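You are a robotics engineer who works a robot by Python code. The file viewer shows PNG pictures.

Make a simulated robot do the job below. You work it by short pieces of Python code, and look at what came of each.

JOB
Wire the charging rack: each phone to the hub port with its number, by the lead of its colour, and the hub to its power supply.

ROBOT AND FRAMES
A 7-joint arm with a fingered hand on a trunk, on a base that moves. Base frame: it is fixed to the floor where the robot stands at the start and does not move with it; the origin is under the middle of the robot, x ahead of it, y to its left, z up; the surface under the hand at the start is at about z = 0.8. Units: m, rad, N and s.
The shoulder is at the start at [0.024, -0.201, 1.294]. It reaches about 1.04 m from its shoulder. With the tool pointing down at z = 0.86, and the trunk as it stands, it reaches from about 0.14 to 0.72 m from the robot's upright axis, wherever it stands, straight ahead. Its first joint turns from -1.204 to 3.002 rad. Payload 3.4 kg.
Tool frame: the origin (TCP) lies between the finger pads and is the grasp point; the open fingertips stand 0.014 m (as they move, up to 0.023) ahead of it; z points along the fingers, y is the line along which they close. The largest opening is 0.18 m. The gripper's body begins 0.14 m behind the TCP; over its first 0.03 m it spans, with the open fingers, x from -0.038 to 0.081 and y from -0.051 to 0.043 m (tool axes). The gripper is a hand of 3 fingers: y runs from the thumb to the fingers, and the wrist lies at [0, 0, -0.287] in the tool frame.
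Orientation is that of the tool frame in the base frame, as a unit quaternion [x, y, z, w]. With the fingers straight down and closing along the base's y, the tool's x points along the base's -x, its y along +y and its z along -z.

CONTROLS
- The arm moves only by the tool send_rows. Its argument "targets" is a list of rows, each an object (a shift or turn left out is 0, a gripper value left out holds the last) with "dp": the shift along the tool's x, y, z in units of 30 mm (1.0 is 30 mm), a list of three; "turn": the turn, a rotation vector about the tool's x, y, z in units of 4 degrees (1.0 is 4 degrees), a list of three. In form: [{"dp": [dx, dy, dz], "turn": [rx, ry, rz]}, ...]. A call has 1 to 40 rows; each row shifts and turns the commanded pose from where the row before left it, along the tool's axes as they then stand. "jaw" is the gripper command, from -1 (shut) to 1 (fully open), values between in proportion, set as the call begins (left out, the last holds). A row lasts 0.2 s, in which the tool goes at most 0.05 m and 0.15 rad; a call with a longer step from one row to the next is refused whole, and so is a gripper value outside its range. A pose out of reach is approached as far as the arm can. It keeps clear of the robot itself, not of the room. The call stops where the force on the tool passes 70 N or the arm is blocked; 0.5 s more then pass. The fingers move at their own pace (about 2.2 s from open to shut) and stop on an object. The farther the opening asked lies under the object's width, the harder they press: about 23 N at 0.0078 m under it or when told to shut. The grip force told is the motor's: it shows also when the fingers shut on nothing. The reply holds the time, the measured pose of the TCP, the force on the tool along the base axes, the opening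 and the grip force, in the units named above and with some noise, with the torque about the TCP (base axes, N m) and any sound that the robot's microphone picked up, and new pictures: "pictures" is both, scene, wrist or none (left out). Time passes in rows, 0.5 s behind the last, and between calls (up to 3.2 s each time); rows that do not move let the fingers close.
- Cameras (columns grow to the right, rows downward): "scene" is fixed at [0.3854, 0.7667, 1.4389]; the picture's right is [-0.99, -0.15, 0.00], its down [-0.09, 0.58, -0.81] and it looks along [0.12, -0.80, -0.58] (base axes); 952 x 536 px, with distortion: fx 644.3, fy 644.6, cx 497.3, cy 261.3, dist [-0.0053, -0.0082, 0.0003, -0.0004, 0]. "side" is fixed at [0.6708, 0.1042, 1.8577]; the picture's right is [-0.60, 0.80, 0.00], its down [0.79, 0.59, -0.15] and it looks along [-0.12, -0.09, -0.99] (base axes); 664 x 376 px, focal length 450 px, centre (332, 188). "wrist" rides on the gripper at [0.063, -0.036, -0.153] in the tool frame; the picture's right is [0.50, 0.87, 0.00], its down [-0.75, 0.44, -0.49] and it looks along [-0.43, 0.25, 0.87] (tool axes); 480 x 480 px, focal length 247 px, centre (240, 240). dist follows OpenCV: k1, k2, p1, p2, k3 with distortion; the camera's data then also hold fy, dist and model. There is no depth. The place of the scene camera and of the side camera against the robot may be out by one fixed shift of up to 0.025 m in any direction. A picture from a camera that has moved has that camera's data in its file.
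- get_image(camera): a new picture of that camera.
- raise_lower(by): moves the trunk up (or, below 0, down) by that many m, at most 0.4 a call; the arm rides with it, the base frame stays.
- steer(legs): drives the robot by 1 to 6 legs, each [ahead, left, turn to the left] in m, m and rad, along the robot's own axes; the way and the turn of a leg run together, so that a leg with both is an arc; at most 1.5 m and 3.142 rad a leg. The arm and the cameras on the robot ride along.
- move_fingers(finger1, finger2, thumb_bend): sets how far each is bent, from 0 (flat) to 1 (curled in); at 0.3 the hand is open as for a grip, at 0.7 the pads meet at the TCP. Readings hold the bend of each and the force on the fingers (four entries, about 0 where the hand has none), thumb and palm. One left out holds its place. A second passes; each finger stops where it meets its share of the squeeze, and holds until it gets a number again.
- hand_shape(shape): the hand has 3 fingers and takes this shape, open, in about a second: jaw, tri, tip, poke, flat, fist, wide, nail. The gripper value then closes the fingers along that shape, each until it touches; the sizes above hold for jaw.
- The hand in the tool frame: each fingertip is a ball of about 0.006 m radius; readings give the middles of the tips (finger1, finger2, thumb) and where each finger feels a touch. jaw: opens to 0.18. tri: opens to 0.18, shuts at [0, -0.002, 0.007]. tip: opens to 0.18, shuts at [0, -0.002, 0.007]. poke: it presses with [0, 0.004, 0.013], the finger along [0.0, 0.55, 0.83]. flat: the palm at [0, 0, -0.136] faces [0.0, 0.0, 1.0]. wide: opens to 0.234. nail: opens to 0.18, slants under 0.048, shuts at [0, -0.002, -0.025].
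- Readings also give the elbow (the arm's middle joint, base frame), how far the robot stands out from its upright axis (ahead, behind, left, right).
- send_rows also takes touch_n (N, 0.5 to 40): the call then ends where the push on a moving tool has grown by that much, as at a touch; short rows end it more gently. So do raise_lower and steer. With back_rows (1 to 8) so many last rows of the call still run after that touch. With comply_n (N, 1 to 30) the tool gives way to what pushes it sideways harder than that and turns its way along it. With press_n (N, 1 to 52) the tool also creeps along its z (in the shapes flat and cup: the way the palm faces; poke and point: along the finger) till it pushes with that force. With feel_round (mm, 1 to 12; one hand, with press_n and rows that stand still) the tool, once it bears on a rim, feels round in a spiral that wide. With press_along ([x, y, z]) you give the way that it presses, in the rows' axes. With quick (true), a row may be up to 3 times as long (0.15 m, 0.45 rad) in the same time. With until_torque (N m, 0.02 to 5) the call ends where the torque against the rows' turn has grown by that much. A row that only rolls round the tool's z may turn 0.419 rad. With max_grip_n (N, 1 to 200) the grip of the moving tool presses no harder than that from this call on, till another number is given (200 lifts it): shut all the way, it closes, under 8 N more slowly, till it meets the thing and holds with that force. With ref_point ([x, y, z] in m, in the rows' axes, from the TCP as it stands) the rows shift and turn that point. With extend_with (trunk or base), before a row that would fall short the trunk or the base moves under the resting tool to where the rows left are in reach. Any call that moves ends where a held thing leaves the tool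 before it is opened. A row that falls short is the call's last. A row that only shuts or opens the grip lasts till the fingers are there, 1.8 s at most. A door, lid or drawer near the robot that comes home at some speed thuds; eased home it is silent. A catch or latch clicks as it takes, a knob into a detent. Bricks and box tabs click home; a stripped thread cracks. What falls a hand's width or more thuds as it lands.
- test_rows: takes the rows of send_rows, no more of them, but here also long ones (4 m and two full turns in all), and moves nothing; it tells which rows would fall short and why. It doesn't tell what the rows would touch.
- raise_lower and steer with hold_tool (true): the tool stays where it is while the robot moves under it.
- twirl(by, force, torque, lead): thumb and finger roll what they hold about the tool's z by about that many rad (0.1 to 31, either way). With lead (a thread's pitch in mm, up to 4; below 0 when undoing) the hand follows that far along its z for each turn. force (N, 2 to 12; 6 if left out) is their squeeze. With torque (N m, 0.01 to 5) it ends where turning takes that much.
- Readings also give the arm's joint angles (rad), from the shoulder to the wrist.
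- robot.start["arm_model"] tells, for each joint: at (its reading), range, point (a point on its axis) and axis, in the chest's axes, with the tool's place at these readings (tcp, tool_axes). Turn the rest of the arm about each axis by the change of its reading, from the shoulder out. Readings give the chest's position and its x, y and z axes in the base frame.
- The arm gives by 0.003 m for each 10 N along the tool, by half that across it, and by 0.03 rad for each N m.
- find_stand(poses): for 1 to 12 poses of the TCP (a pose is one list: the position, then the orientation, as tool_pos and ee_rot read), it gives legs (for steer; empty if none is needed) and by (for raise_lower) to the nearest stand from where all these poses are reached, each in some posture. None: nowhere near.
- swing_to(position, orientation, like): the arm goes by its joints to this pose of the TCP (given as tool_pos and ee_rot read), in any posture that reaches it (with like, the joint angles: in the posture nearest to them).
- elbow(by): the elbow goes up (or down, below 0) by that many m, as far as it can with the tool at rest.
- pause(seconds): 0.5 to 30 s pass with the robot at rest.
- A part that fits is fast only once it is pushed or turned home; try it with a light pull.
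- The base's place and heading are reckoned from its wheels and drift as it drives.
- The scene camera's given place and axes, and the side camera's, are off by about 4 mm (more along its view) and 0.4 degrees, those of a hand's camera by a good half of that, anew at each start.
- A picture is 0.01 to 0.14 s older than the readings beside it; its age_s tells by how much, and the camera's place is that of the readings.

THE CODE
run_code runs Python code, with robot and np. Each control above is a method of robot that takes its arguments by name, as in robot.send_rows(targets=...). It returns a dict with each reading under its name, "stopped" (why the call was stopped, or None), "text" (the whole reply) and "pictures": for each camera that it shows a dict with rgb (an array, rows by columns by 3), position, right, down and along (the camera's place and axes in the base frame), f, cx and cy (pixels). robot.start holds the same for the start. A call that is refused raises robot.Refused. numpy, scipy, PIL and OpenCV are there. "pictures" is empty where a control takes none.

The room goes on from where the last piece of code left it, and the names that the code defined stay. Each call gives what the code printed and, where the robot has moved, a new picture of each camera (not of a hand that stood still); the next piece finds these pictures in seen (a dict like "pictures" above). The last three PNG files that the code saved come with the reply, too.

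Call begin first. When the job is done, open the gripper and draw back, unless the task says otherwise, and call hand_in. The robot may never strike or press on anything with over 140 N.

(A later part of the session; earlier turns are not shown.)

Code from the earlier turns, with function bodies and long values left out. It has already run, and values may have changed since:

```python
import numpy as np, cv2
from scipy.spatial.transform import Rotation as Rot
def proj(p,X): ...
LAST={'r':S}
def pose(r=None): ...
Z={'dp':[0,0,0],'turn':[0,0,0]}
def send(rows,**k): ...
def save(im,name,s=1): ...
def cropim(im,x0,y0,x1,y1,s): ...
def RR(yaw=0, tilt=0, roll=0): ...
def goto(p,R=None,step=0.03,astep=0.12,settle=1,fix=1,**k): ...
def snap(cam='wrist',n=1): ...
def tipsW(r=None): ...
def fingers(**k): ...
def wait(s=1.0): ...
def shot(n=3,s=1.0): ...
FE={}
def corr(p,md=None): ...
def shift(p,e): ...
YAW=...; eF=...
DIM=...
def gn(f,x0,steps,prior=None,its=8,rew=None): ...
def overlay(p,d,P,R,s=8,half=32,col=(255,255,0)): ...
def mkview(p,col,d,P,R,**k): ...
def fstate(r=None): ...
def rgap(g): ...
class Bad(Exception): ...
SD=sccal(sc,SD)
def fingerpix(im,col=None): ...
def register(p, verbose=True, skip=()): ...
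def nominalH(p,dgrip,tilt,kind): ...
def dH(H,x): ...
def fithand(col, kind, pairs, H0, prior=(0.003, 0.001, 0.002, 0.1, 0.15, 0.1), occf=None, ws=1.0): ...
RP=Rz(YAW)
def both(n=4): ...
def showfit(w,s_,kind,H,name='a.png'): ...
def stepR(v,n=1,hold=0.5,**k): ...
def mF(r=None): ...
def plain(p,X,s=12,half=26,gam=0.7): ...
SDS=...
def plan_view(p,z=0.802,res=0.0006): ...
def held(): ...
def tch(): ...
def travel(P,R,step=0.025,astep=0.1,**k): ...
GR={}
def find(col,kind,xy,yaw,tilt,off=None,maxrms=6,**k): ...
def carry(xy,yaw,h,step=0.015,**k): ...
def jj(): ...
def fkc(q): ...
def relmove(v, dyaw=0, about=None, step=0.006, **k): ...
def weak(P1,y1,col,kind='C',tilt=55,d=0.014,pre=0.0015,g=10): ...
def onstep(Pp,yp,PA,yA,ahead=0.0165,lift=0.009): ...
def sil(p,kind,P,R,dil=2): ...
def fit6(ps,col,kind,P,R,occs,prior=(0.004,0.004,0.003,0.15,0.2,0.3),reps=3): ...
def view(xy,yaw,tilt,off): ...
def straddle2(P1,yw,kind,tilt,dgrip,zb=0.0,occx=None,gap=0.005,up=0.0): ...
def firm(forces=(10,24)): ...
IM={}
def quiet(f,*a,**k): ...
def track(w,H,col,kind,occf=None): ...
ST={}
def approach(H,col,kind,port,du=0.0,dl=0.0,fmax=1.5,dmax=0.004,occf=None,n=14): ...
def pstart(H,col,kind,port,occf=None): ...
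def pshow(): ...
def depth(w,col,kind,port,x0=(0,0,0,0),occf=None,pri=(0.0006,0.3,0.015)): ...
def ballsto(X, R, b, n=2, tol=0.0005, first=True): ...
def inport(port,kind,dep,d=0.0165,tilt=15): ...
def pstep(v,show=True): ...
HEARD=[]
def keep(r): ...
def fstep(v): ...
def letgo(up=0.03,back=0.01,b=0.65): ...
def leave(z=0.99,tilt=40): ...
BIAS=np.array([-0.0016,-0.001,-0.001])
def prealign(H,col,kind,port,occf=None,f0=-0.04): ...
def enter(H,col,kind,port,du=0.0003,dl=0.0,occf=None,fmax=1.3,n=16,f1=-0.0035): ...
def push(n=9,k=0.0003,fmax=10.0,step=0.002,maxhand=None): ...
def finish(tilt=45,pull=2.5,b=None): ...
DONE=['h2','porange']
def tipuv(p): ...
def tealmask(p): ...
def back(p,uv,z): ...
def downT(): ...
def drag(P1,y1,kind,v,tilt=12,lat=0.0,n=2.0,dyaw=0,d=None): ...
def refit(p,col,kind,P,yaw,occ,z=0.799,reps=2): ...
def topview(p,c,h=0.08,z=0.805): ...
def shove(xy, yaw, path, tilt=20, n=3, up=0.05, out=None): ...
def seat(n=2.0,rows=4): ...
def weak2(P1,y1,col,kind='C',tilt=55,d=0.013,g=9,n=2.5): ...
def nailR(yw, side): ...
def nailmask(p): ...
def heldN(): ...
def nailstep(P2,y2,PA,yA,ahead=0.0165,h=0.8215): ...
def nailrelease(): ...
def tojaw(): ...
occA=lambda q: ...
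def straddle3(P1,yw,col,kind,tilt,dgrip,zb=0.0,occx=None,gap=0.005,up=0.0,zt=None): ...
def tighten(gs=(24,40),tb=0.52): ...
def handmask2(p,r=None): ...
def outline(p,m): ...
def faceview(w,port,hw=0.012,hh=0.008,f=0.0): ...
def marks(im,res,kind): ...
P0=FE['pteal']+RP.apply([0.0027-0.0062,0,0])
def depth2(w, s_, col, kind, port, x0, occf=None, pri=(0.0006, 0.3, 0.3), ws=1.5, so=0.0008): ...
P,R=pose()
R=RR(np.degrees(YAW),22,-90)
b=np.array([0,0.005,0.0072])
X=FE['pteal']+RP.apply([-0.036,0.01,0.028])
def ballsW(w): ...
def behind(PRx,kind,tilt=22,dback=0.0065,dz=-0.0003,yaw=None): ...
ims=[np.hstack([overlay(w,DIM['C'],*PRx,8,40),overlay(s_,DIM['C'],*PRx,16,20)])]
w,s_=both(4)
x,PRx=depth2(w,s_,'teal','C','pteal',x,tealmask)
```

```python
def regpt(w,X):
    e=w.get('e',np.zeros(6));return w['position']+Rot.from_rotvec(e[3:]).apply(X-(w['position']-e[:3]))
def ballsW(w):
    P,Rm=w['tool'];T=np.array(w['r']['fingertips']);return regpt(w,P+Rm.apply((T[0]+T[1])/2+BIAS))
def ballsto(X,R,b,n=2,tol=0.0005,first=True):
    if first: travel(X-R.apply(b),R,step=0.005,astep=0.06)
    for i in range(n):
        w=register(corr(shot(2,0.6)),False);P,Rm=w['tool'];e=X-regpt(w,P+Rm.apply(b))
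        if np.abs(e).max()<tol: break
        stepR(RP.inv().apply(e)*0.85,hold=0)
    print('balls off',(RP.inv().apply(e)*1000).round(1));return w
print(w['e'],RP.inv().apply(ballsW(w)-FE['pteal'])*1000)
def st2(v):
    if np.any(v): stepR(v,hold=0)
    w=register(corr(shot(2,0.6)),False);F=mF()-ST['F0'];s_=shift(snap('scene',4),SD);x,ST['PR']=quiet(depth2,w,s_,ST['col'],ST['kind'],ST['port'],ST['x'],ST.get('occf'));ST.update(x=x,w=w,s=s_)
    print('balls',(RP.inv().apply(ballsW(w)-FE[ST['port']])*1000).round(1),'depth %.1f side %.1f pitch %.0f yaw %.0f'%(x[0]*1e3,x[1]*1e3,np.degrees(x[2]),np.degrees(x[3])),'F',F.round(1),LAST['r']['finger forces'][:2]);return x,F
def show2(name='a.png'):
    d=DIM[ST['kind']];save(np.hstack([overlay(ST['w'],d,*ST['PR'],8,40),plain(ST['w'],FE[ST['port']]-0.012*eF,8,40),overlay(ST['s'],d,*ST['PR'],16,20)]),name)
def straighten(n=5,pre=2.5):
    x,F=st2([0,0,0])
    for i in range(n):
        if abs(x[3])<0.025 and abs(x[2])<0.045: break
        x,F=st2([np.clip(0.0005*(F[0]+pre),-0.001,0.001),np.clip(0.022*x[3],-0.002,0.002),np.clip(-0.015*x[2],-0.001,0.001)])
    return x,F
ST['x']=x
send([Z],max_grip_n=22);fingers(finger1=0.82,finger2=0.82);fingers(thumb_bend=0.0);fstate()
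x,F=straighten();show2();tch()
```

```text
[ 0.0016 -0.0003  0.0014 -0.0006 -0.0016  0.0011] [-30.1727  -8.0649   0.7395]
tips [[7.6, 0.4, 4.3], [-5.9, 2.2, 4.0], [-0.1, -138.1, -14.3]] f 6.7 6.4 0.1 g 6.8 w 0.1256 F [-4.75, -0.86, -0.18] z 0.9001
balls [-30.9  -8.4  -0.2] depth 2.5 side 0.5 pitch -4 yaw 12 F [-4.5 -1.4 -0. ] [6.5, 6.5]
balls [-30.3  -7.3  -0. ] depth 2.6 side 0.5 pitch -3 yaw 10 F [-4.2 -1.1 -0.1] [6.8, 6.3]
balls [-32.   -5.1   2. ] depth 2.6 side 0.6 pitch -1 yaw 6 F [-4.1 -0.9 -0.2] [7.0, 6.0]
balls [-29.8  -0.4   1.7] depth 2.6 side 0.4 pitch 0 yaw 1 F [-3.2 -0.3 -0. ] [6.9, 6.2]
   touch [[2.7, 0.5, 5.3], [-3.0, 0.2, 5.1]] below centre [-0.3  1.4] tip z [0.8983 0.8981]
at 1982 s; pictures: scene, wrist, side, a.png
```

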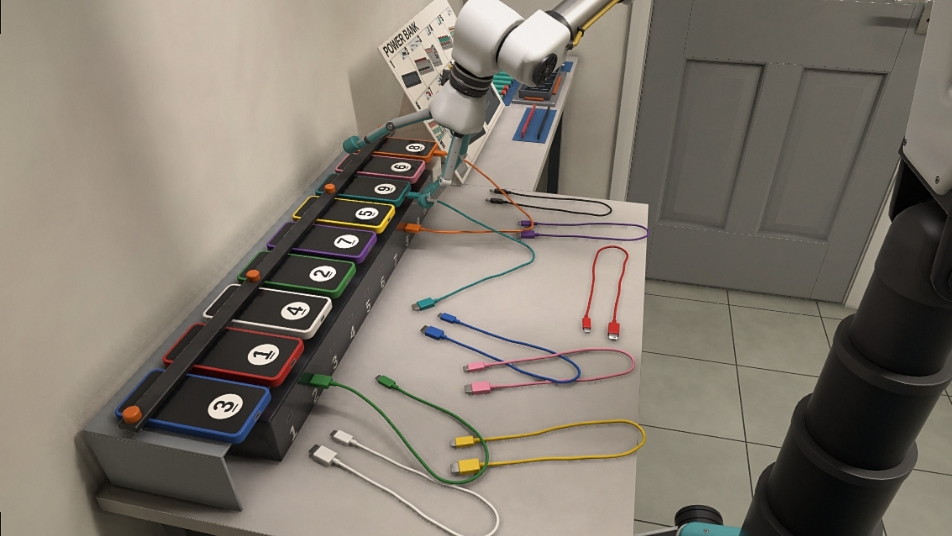

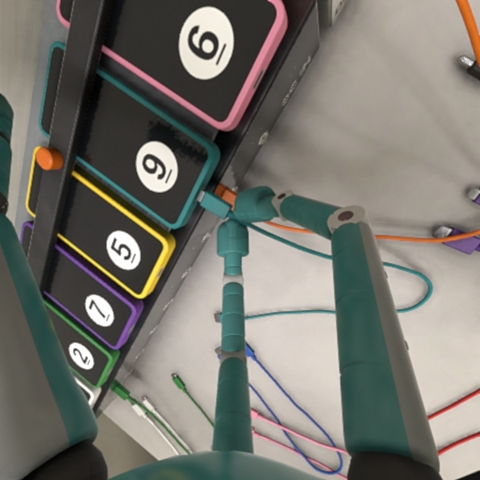

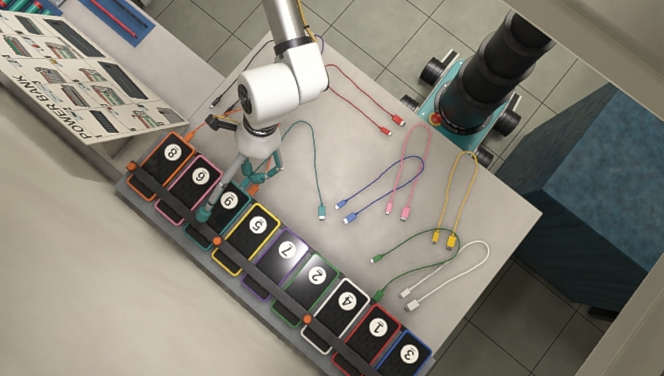

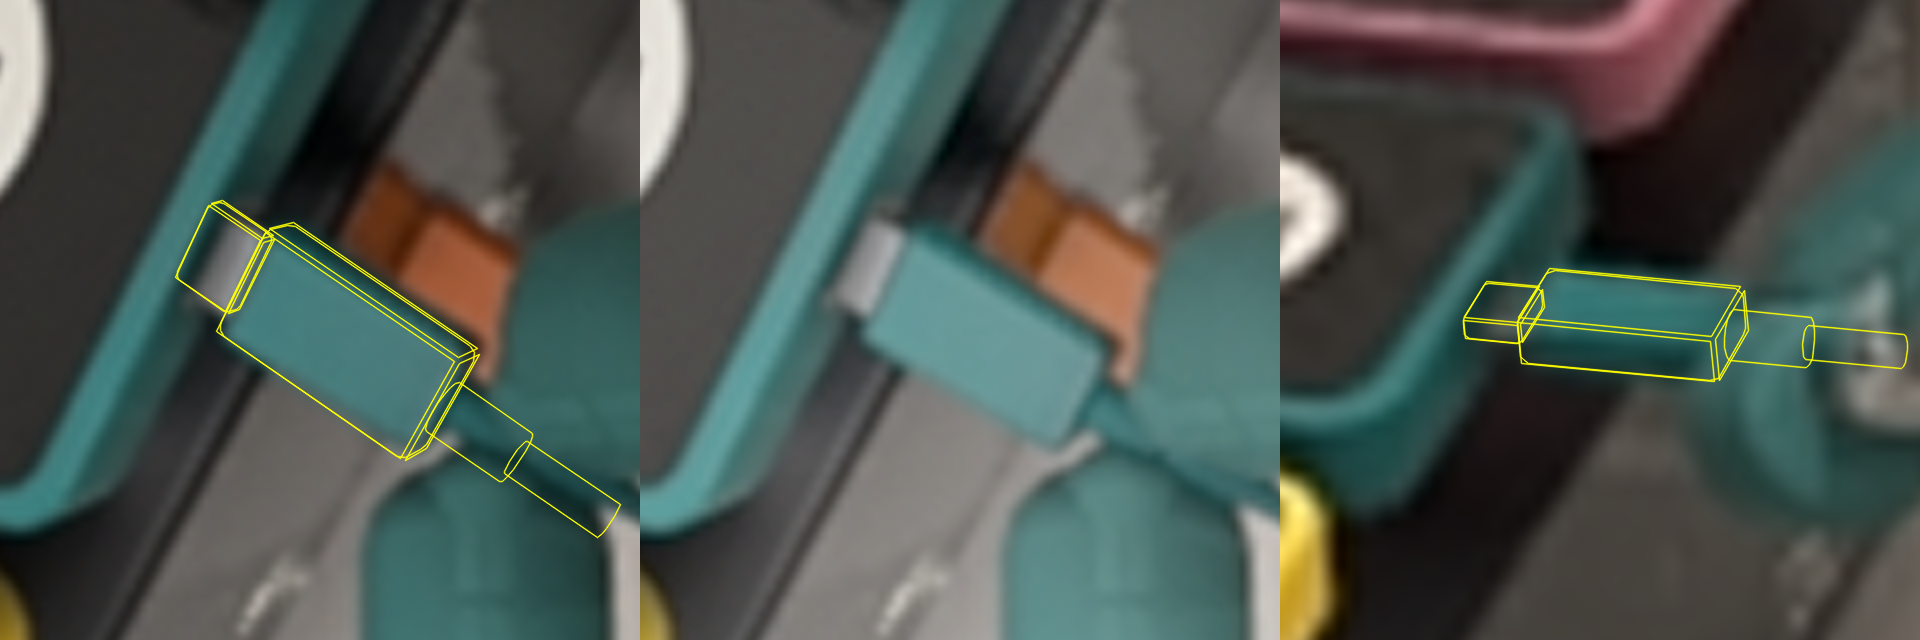

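```python
def push2(n=9,fmax=13,step=0.002,up=0.15):
    x,F=st2([0,0,0])
    for i in range(n):
        x,F=st2([step,np.clip(0.018*x[3],-0.001,0.001),np.clip(-0.012*x[2],-0.0008,0.0008)+up*step])
        if len(HEARD)>ST['n0'] or F[0]<-fmax or abs(x[2])>0.2 or abs(x[3])>0.2: break
    show2();return x,F
x,F=push2();fstate()
```

```text
balls [-30.7  -0.6   1.9] depth 2.6 side 0.5 pitch 0 yaw 1 F [-2.8 -0.7  0.4] [6.9, 6.2]
balls [-32.4  -2.1   1.8] depth 2.4 side 0.5 pitch 1 yaw 2 F [-4.5 -1.  -0.5] [6.9, 6.4]
balls [-30.5   1.3   1. ] depth 2.4 side 0.3 pitch -1 yaw -3 F [-5.5 -0.4  0.2] [7.3, 6.6]
balls [-29.6   0.4   2.5] depth 2.4 side 0.1 pitch -2 yaw -2 F [-6.5 -0.3  0.1] [7.9, 7.7]
balls [-30.4  -0.9   2.2] depth 2.4 side 0.2 pitch -1 yaw -0 F [-7.7  0.1 -0.1] [9.2, 8.7]
balls [-30.6  -0.7   2. ] depth 2.8 side 0.3 pitch -2 yaw -0 F [-9.6 -0.4 -0.3] [10.0, 9.3]
balls [-27.4  -0.9   3.6] depth 3.1 side 0.2 pitch -2 yaw 2 F [-10.6  -0.8  -0.4] [11.1, 9.8]
   HEARD snap at 1990.1
balls [-26.7   0.1   3.5] depth 5.4 side 0.0 pitch 1 yaw -1 F [-10.8  -0.2   0.5] [10.7, 9.7]
tips [[5.8, 2.9, 4.7], [-6.1, 5.3, 4.8], [-0.1, -138.1, -14.3]] f 10.7 9.7 0.0 g 10.2 w 0.1277 F [-10.75, 0.34, 0.5] z 0.9049
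at 1991 s; pictures: scene, wrist, side, a.png
```

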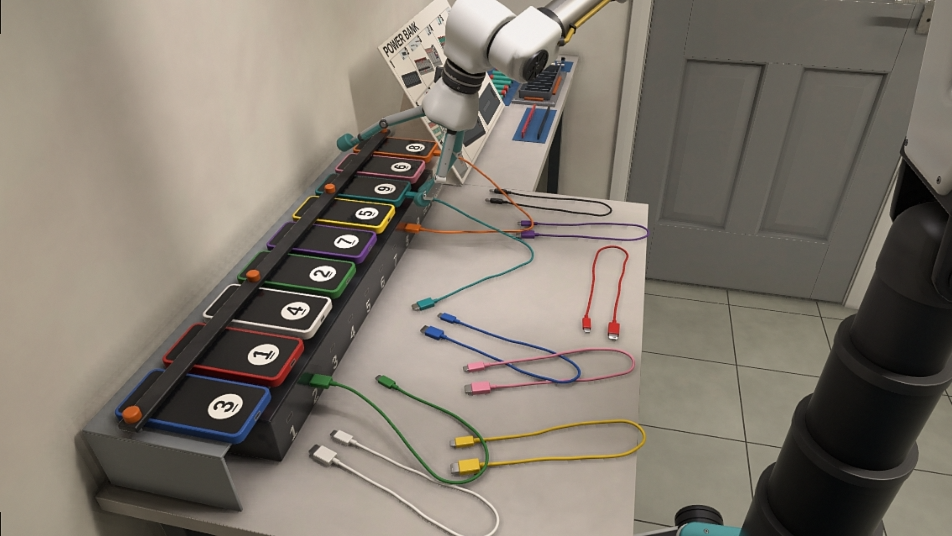

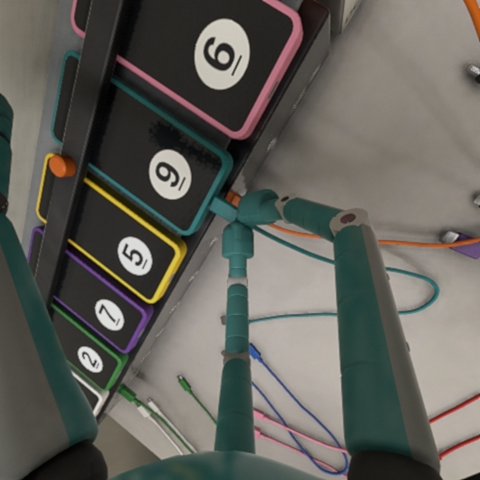

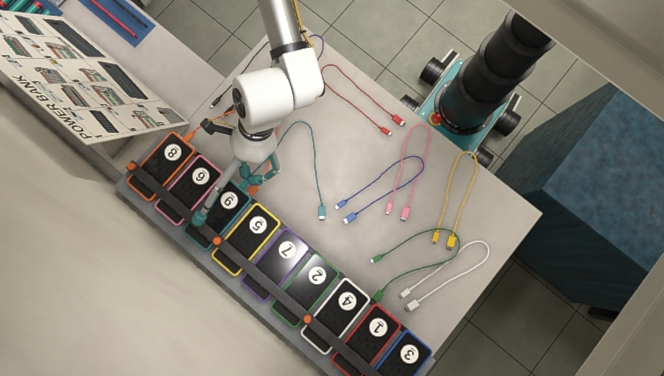

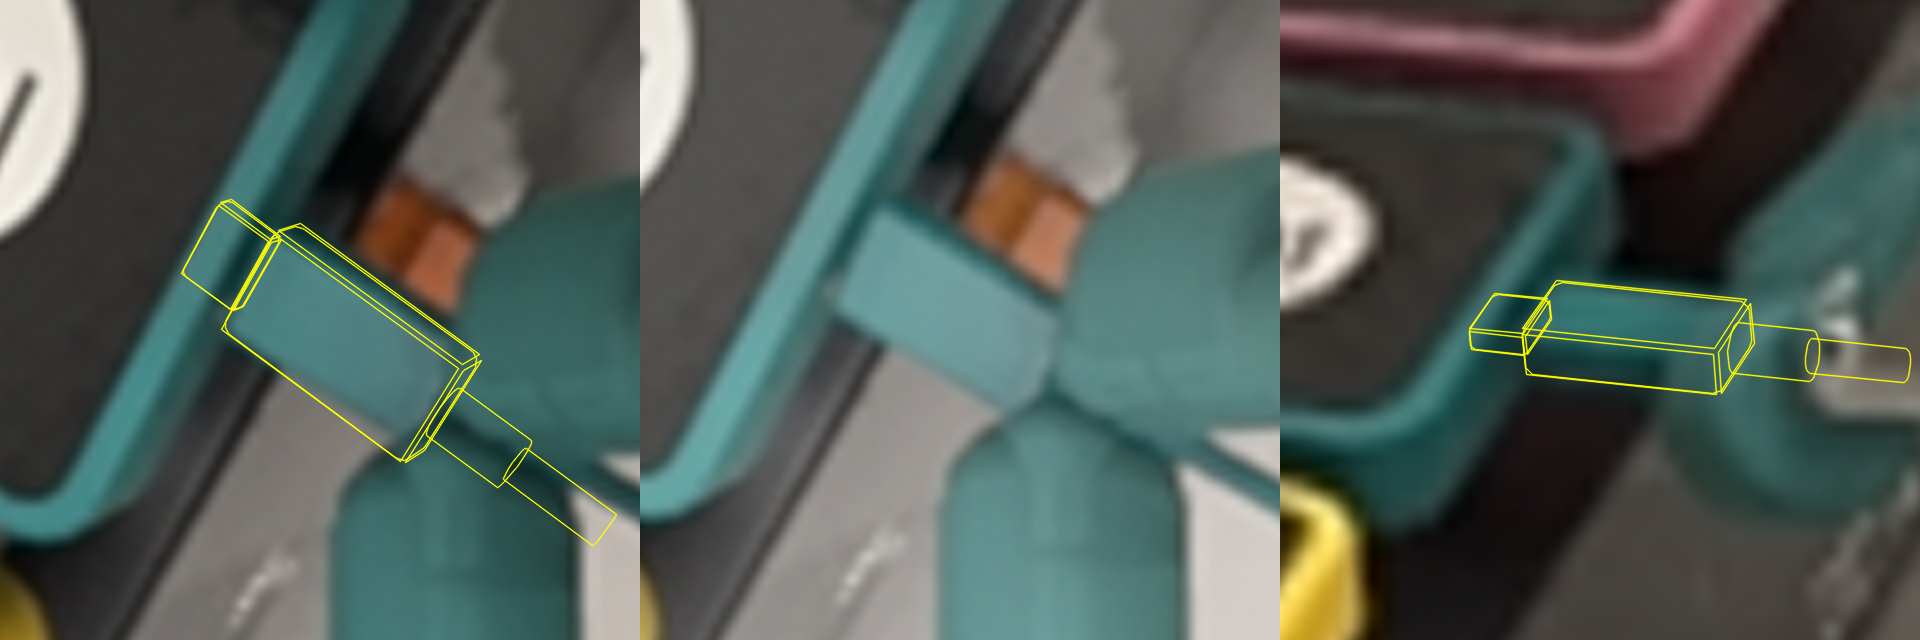

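```python
finish(tilt=22,pull=2.0)
w,s_=both(5);x,PRx=depth2(w,s_,'teal','C','pteal',ST['x'],tealmask);print(DONE)
```

```text
F [-6.6  0.  -0. ] [8.6, 7.9]
  F [-3.9 -0.6  0. ] [8.3, 6.8]
  F [-1.9 -0.3  0.1] [6.7, 6.4]
  F [-1.   0.5  0.1] [6.9, 6.6]
  F [0.4 1.  0.1] [6.7, 6.6]
  F [1.7 0.1 0.2] [6.9, 6.9]
  F [ 2.7  0.4 -0.1] [7.1, 7.2]
  F [1.4 0.6 0.2] [7.0, 8.3]
  F [-2.1  0.3 -0.1] [8.2, 9.8]
  F [-4.5 -0.4  0.3] [8.7, 11.2]
tips [[15.1, 8.6, 7.8], [-16.4, 9.3, 7.1], [-0.1, -138.1, -14.3]] f 0.0 0.0 0.1 g 0.0 w 0.1337 F [0.38, -0.17, 0.1] z 0.906
reg ['Lyellow', 'Lteal', 'Lpink'] shift mm [ 1.   0.3 -1.3] res px 0.05
depth 6.2 side 0.5 pitch -0.7 yaw 0.9 sceneoff 0.1 rms 14.3
['h2', 'porange', 'h8', 'pteal']
at 2009 s; pictures: scene, wrist, side, a.png
```

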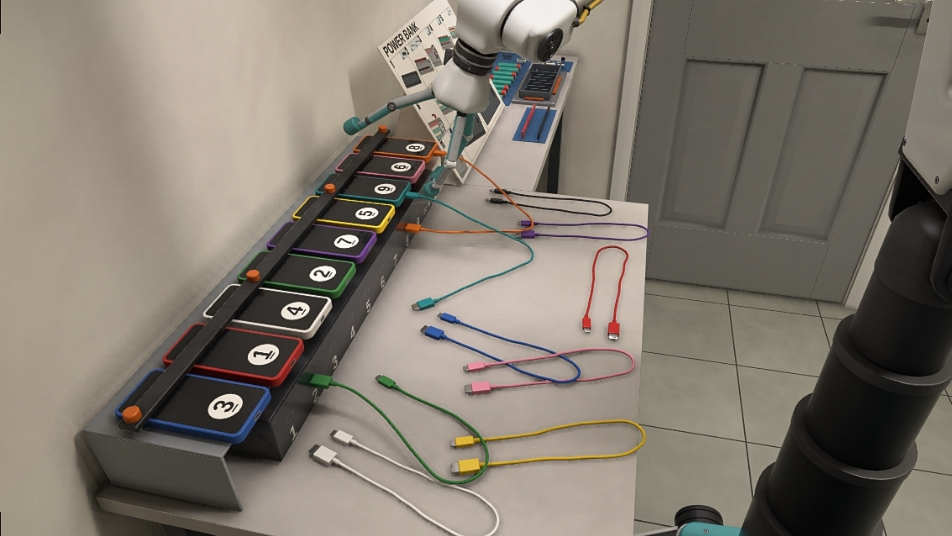

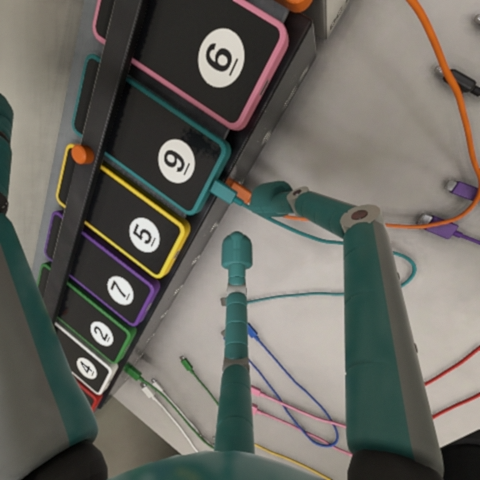

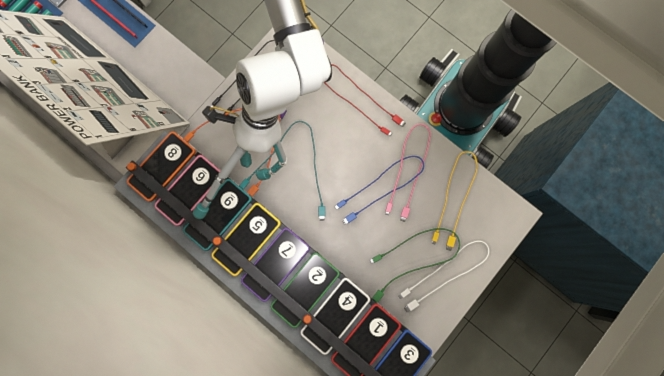

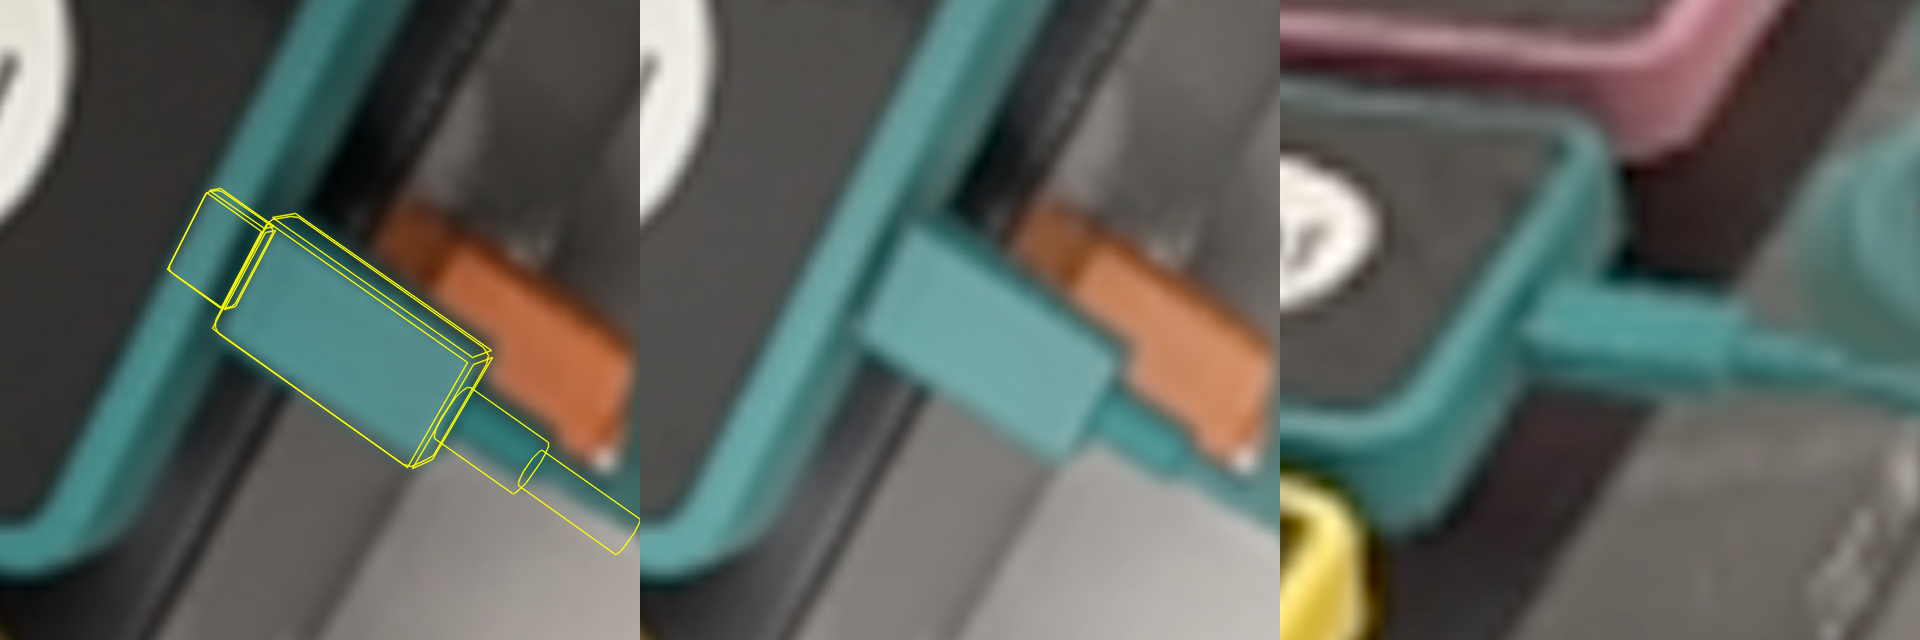

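```python
leave()
sv=shift(snap('side',6),SDS);save(plan_view(sv),'plan.png')
```

```text
at 2016 s; pictures: scene, wrist, side, plan.png
```

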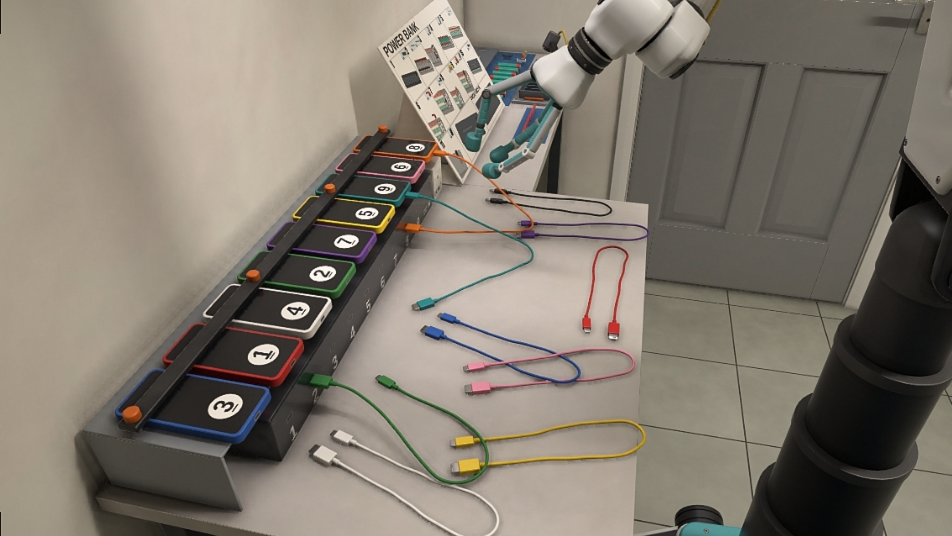

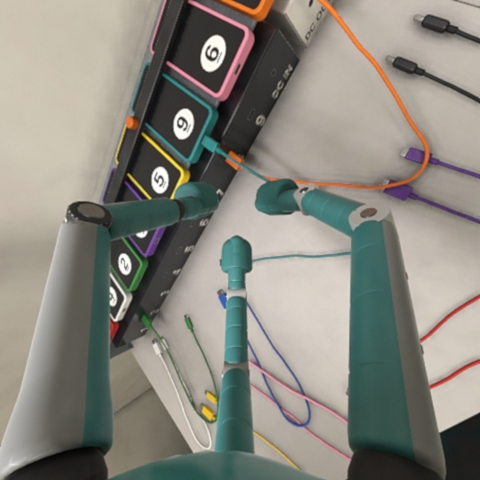

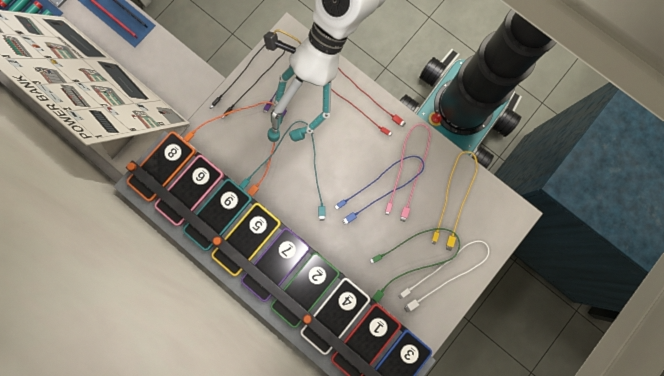

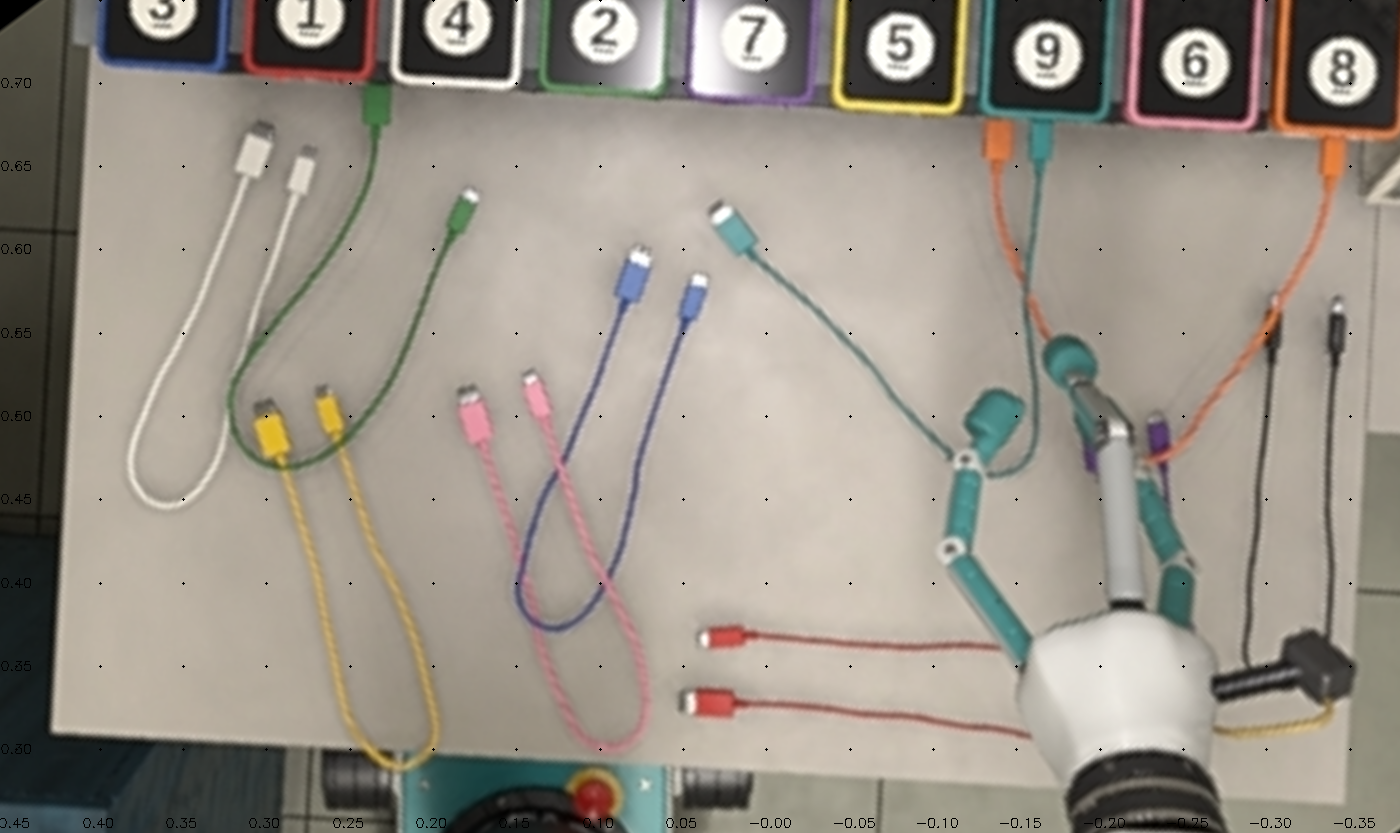

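```python
def pickA(col,xy,yaw,d=0.0175,off=None,maxrms=12,occx=None,P1=None,y1=None):
    if P1 is None: P1,y1=find(col,'A',xy,yaw,45,maxrms=maxrms,off=off)
    straddle3(P1,y1,col,'A',45,d,occx=occx)
    stepR([0,0,0.0015],hold=0);send([Z],max_grip_n=10);fingers(thumb_bend=0.55);ST['F0']=mF(wait(0.8));seat(2.0,3)
    fingers(finger1=0.8,finger2=0.8);fingers(thumb_bend=0.53);fstate();tch()
    if min(LAST['r']['finger forces'][:2])<2.4: raise Bad('no pinch')
    GR.update(col=col,kind='A',tilt=45,d=d-0.002,strong=True);return P1,y1
travel([0.53,-0.02,0.96],RR(30,45,-90),step=0.02);jj()
PA,yA=pickA('teal',(0.609,0.019),40)
p=corr(shot(2,0.5));save(np.hstack([IM['re'],plain(p,PA,8,40),plain(shift(snap('scene',4),SD),PA,16,20)]),'a.png')
```

```text
q [1.0, 1.26, -1.8, 2.29, 0.06, -0.66, -1.92] elbow [0.16, -0.4, 1.29]
located teal A [0.6193 0.0265 0.8025] 38.3 rms 3.9 hidden corners 0
refit teal A [0.6191 0.0257] 36.7 rms 7.1
recheck [2.2 1.6 0. ] -1.7
down True [0.8063 0.8065 0.8261]
seat F [-0.5 -0.   2.8] tip z [0.8071 0.8083] [1.1, 0.9]
tips [[12.9, 5.8, 5.3], [-13.0, 6.2, 6.7], [0.2, -45.6, 6.7]] f 2.7 2.7 0.1 g 2.6 w 0.0371 F [0.28, 0.26, -0.02] z 0.8194
   touch [[8.2, 6.3, 6.0], [-8.5, 5.1, 6.0]] below centre [ 0.8 -1.3] tip z [0.8114 0.8102]
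at 2036 s; pictures: scene, wrist, side, loc.png, a.png
```

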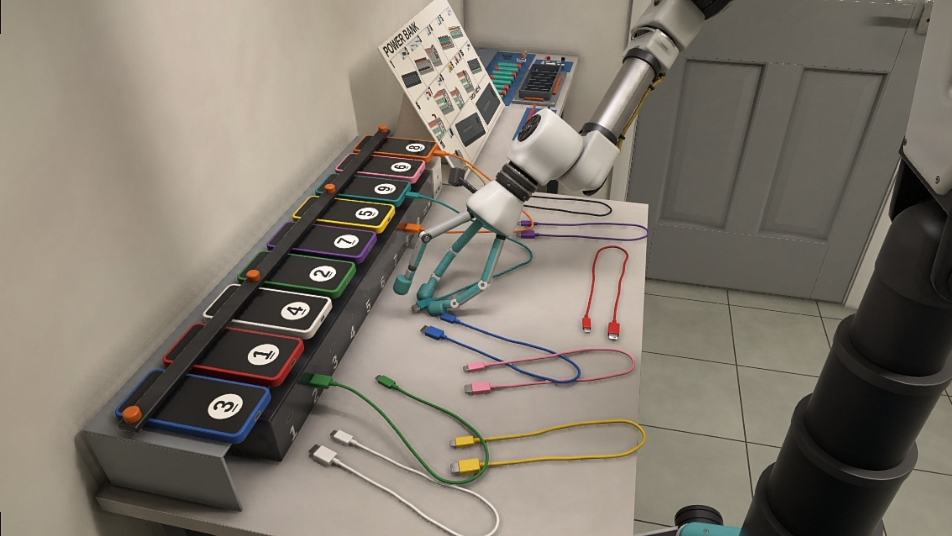

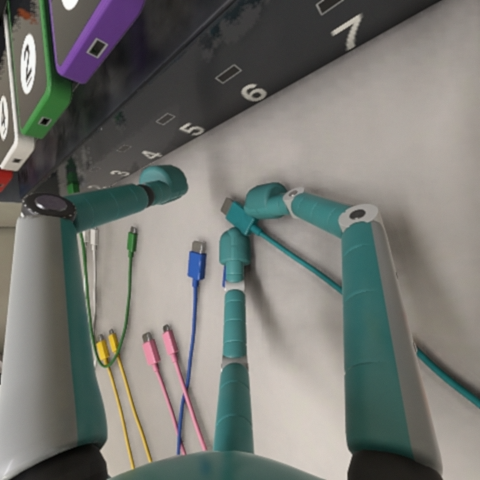

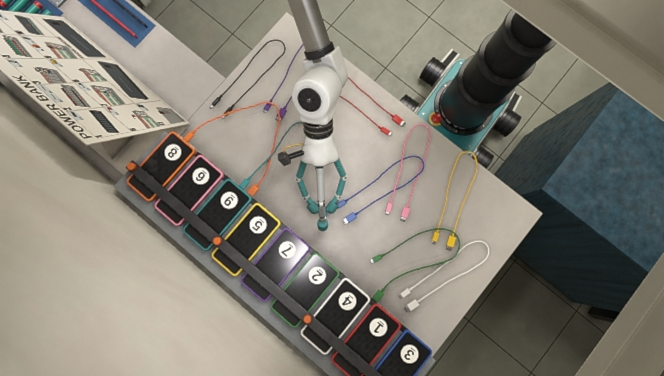

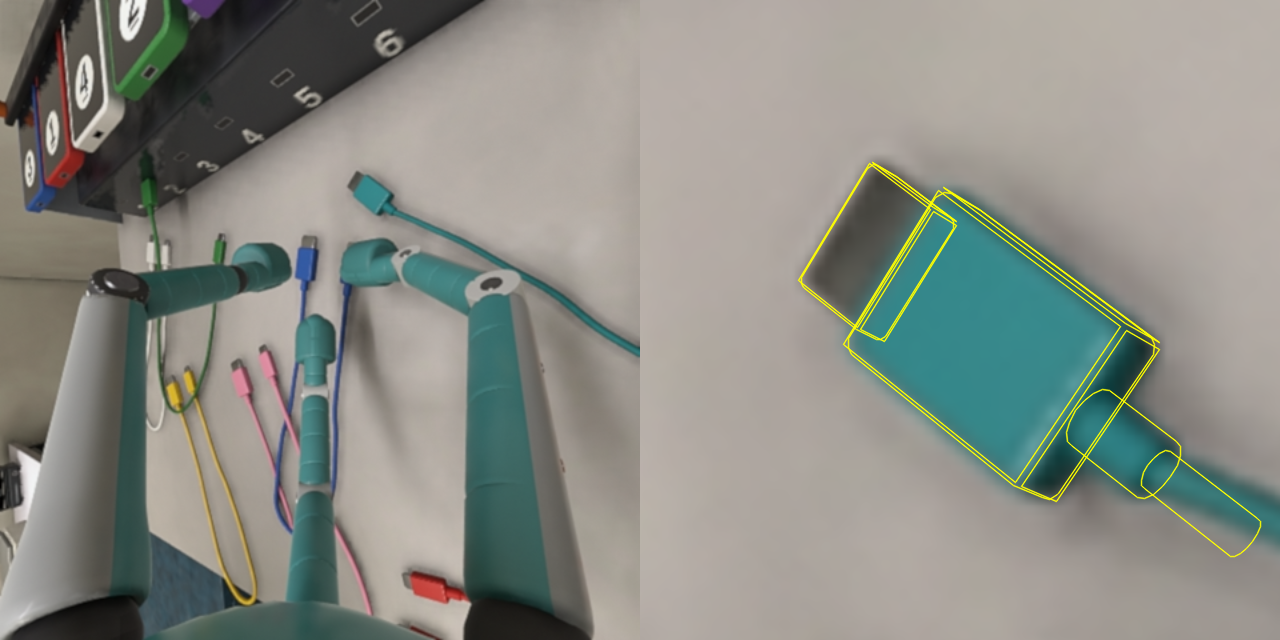

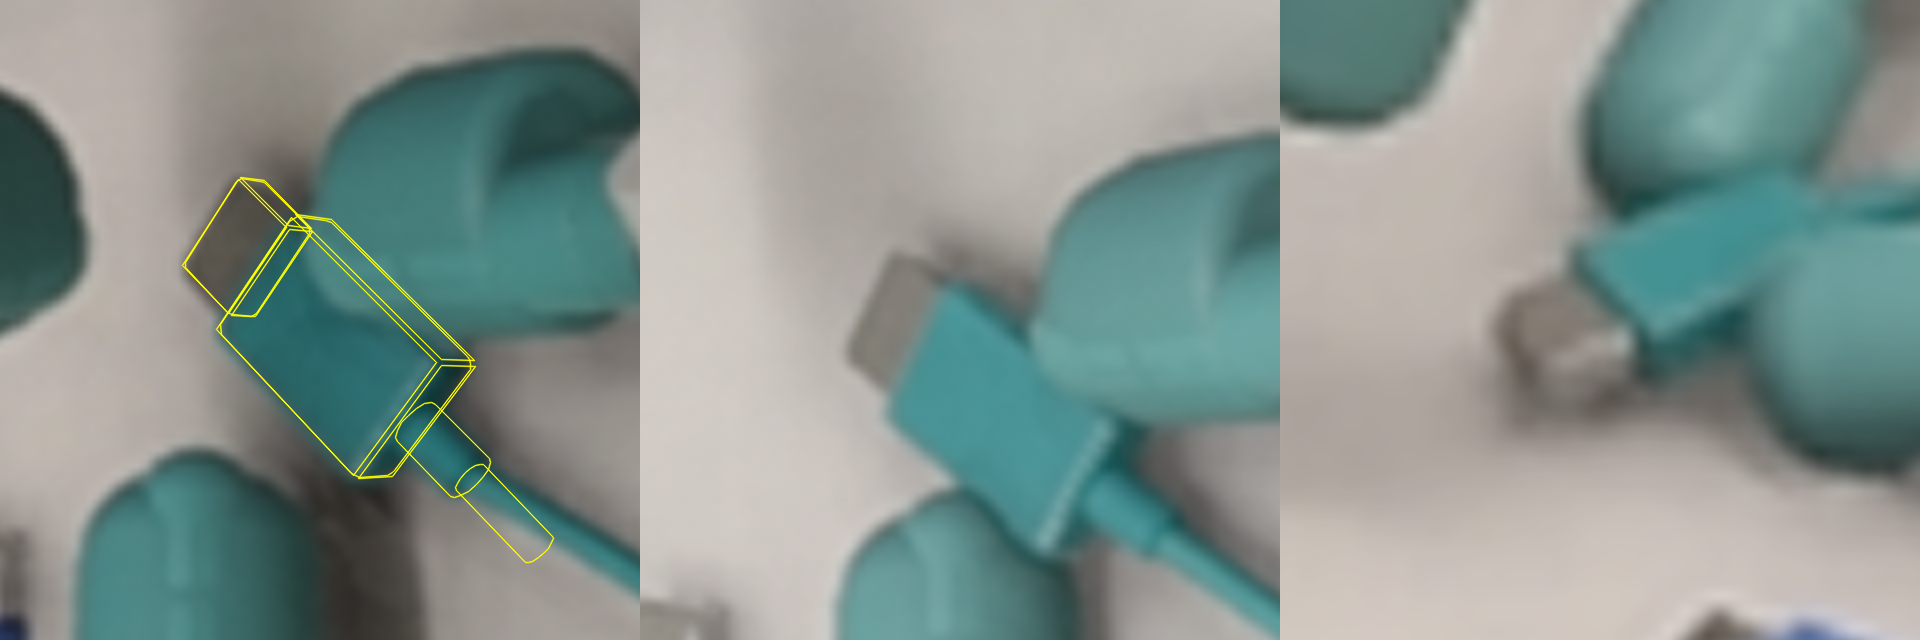

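```python
def tighten(gs=(24,),tb=0.52,b=0.8):
    for g in gs:
        send([Z],max_grip_n=g);fingers(finger1=b,finger2=b);tb-=0.02;fingers(thumb_bend=tb);fstate()
        if min(LAST['r']['finger forces'][:2])<0.18*g: raise Bad('no firm grip')
tighten();tch()
relmove(np.array([-0.008,-0.008,0.02]),step=0.005);held()
w,s_=both()
H0=dH(nominalH(w,0.016,45,'A'),np.array([0,0,0.001,0,0,0]))
H=fithand('teal','A',[(w,s_)],H0,occf=tealmask,prior=(0.003,0.0015,0.002,0.15,0.15,0.15));showfit(w,s_,'A',H)
```

```text
tips [[12.1, 1.8, 5.0], [-11.6, 0.8, 4.2], [-0.2, -51.3, 7.1]] f 8.4 8.5 0.0 g 8.4 w 0.0395 F [0.09, 0.1, -0.13] z 0.8193
   touch [[8.5, 2.0, 4.7], [-7.9, 0.9, 5.0]] below centre [-0.1  0.6] tip z [0.8144 0.8158]
reg ['h5', 'h6', 'h7', 'pgreen', 'Lgreen', 'ppurple'] shift mm [ 0.6  1.  -0.3] res px 0.14
in hand: d(f,l,u) mm [ 0.1  1.7 -0.3] roll,pitch,yaw [ 0.  -1.8  3.4] +- [0.2  0.17 0.25] [1.6 0.9 0.5] rms 5.5
at 2042 s; pictures: scene, wrist, side, a.png
```

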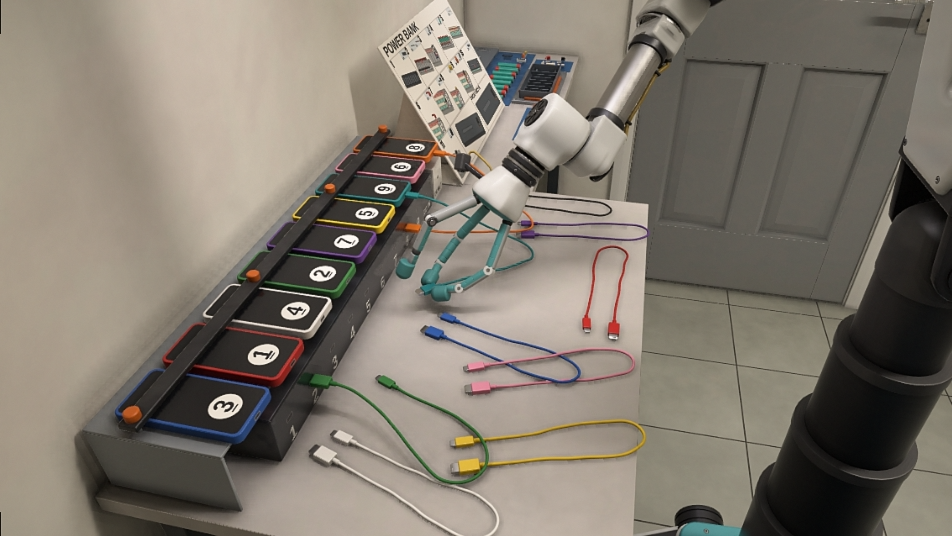

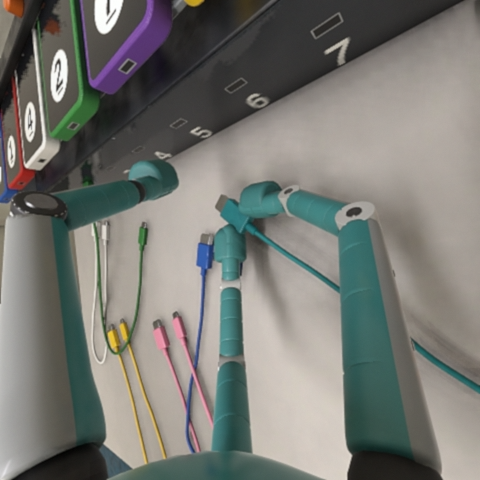

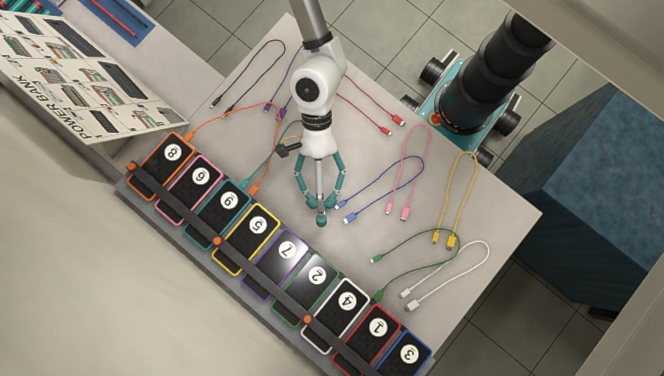

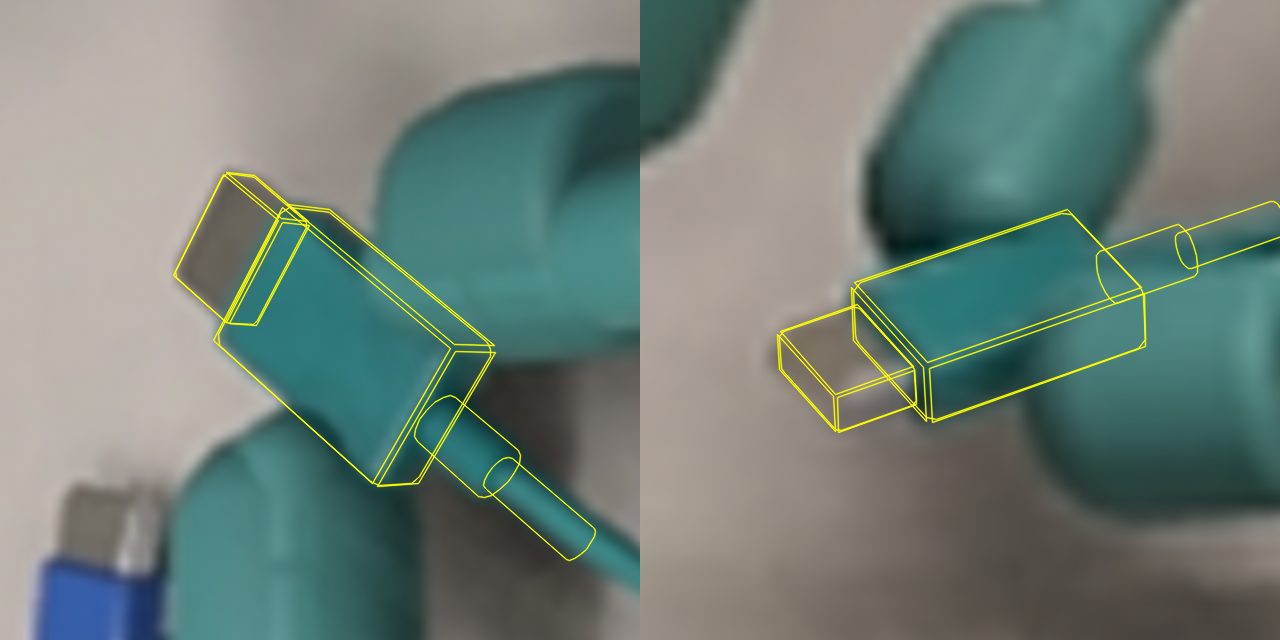

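```python
carry((0.58,-0.01),20,0.08);carry((0.565,-0.07),5,0.125);carry((0.57,-0.15),-5,0.125);carry((0.58,-0.195),-7,0.11)
for i in range(3): fingers(thumb_bend=0.0)
held();jj()
sc=snap('scene',4);save(cropim(sc['rgb'],330,90,690,330,5),'a.png')
```

```text
at [ 0.58 -0.01] 20 0.08 F [0.4, 0.8, -0.1] ff [8.6, 8.5]
at [ 0.565 -0.07 ] 5 0.125 F [-0.1, -0.5, 0.0] ff [8.5, 8.4]
at [ 0.57 -0.15] -5 0.125 F [0.0, -0.1, 0.1] ff [8.6, 8.6]
at [ 0.58  -0.195] -7 0.11 F [0.4, -0.4, -1.5] ff [8.6, 8.6]
q [0.77, 1.29, -1.58, 2.11, -0.04, -0.91, -1.46] elbow [0.14, -0.4, 1.27]
at 2052 s; pictures: scene, wrist, side, a.png
```

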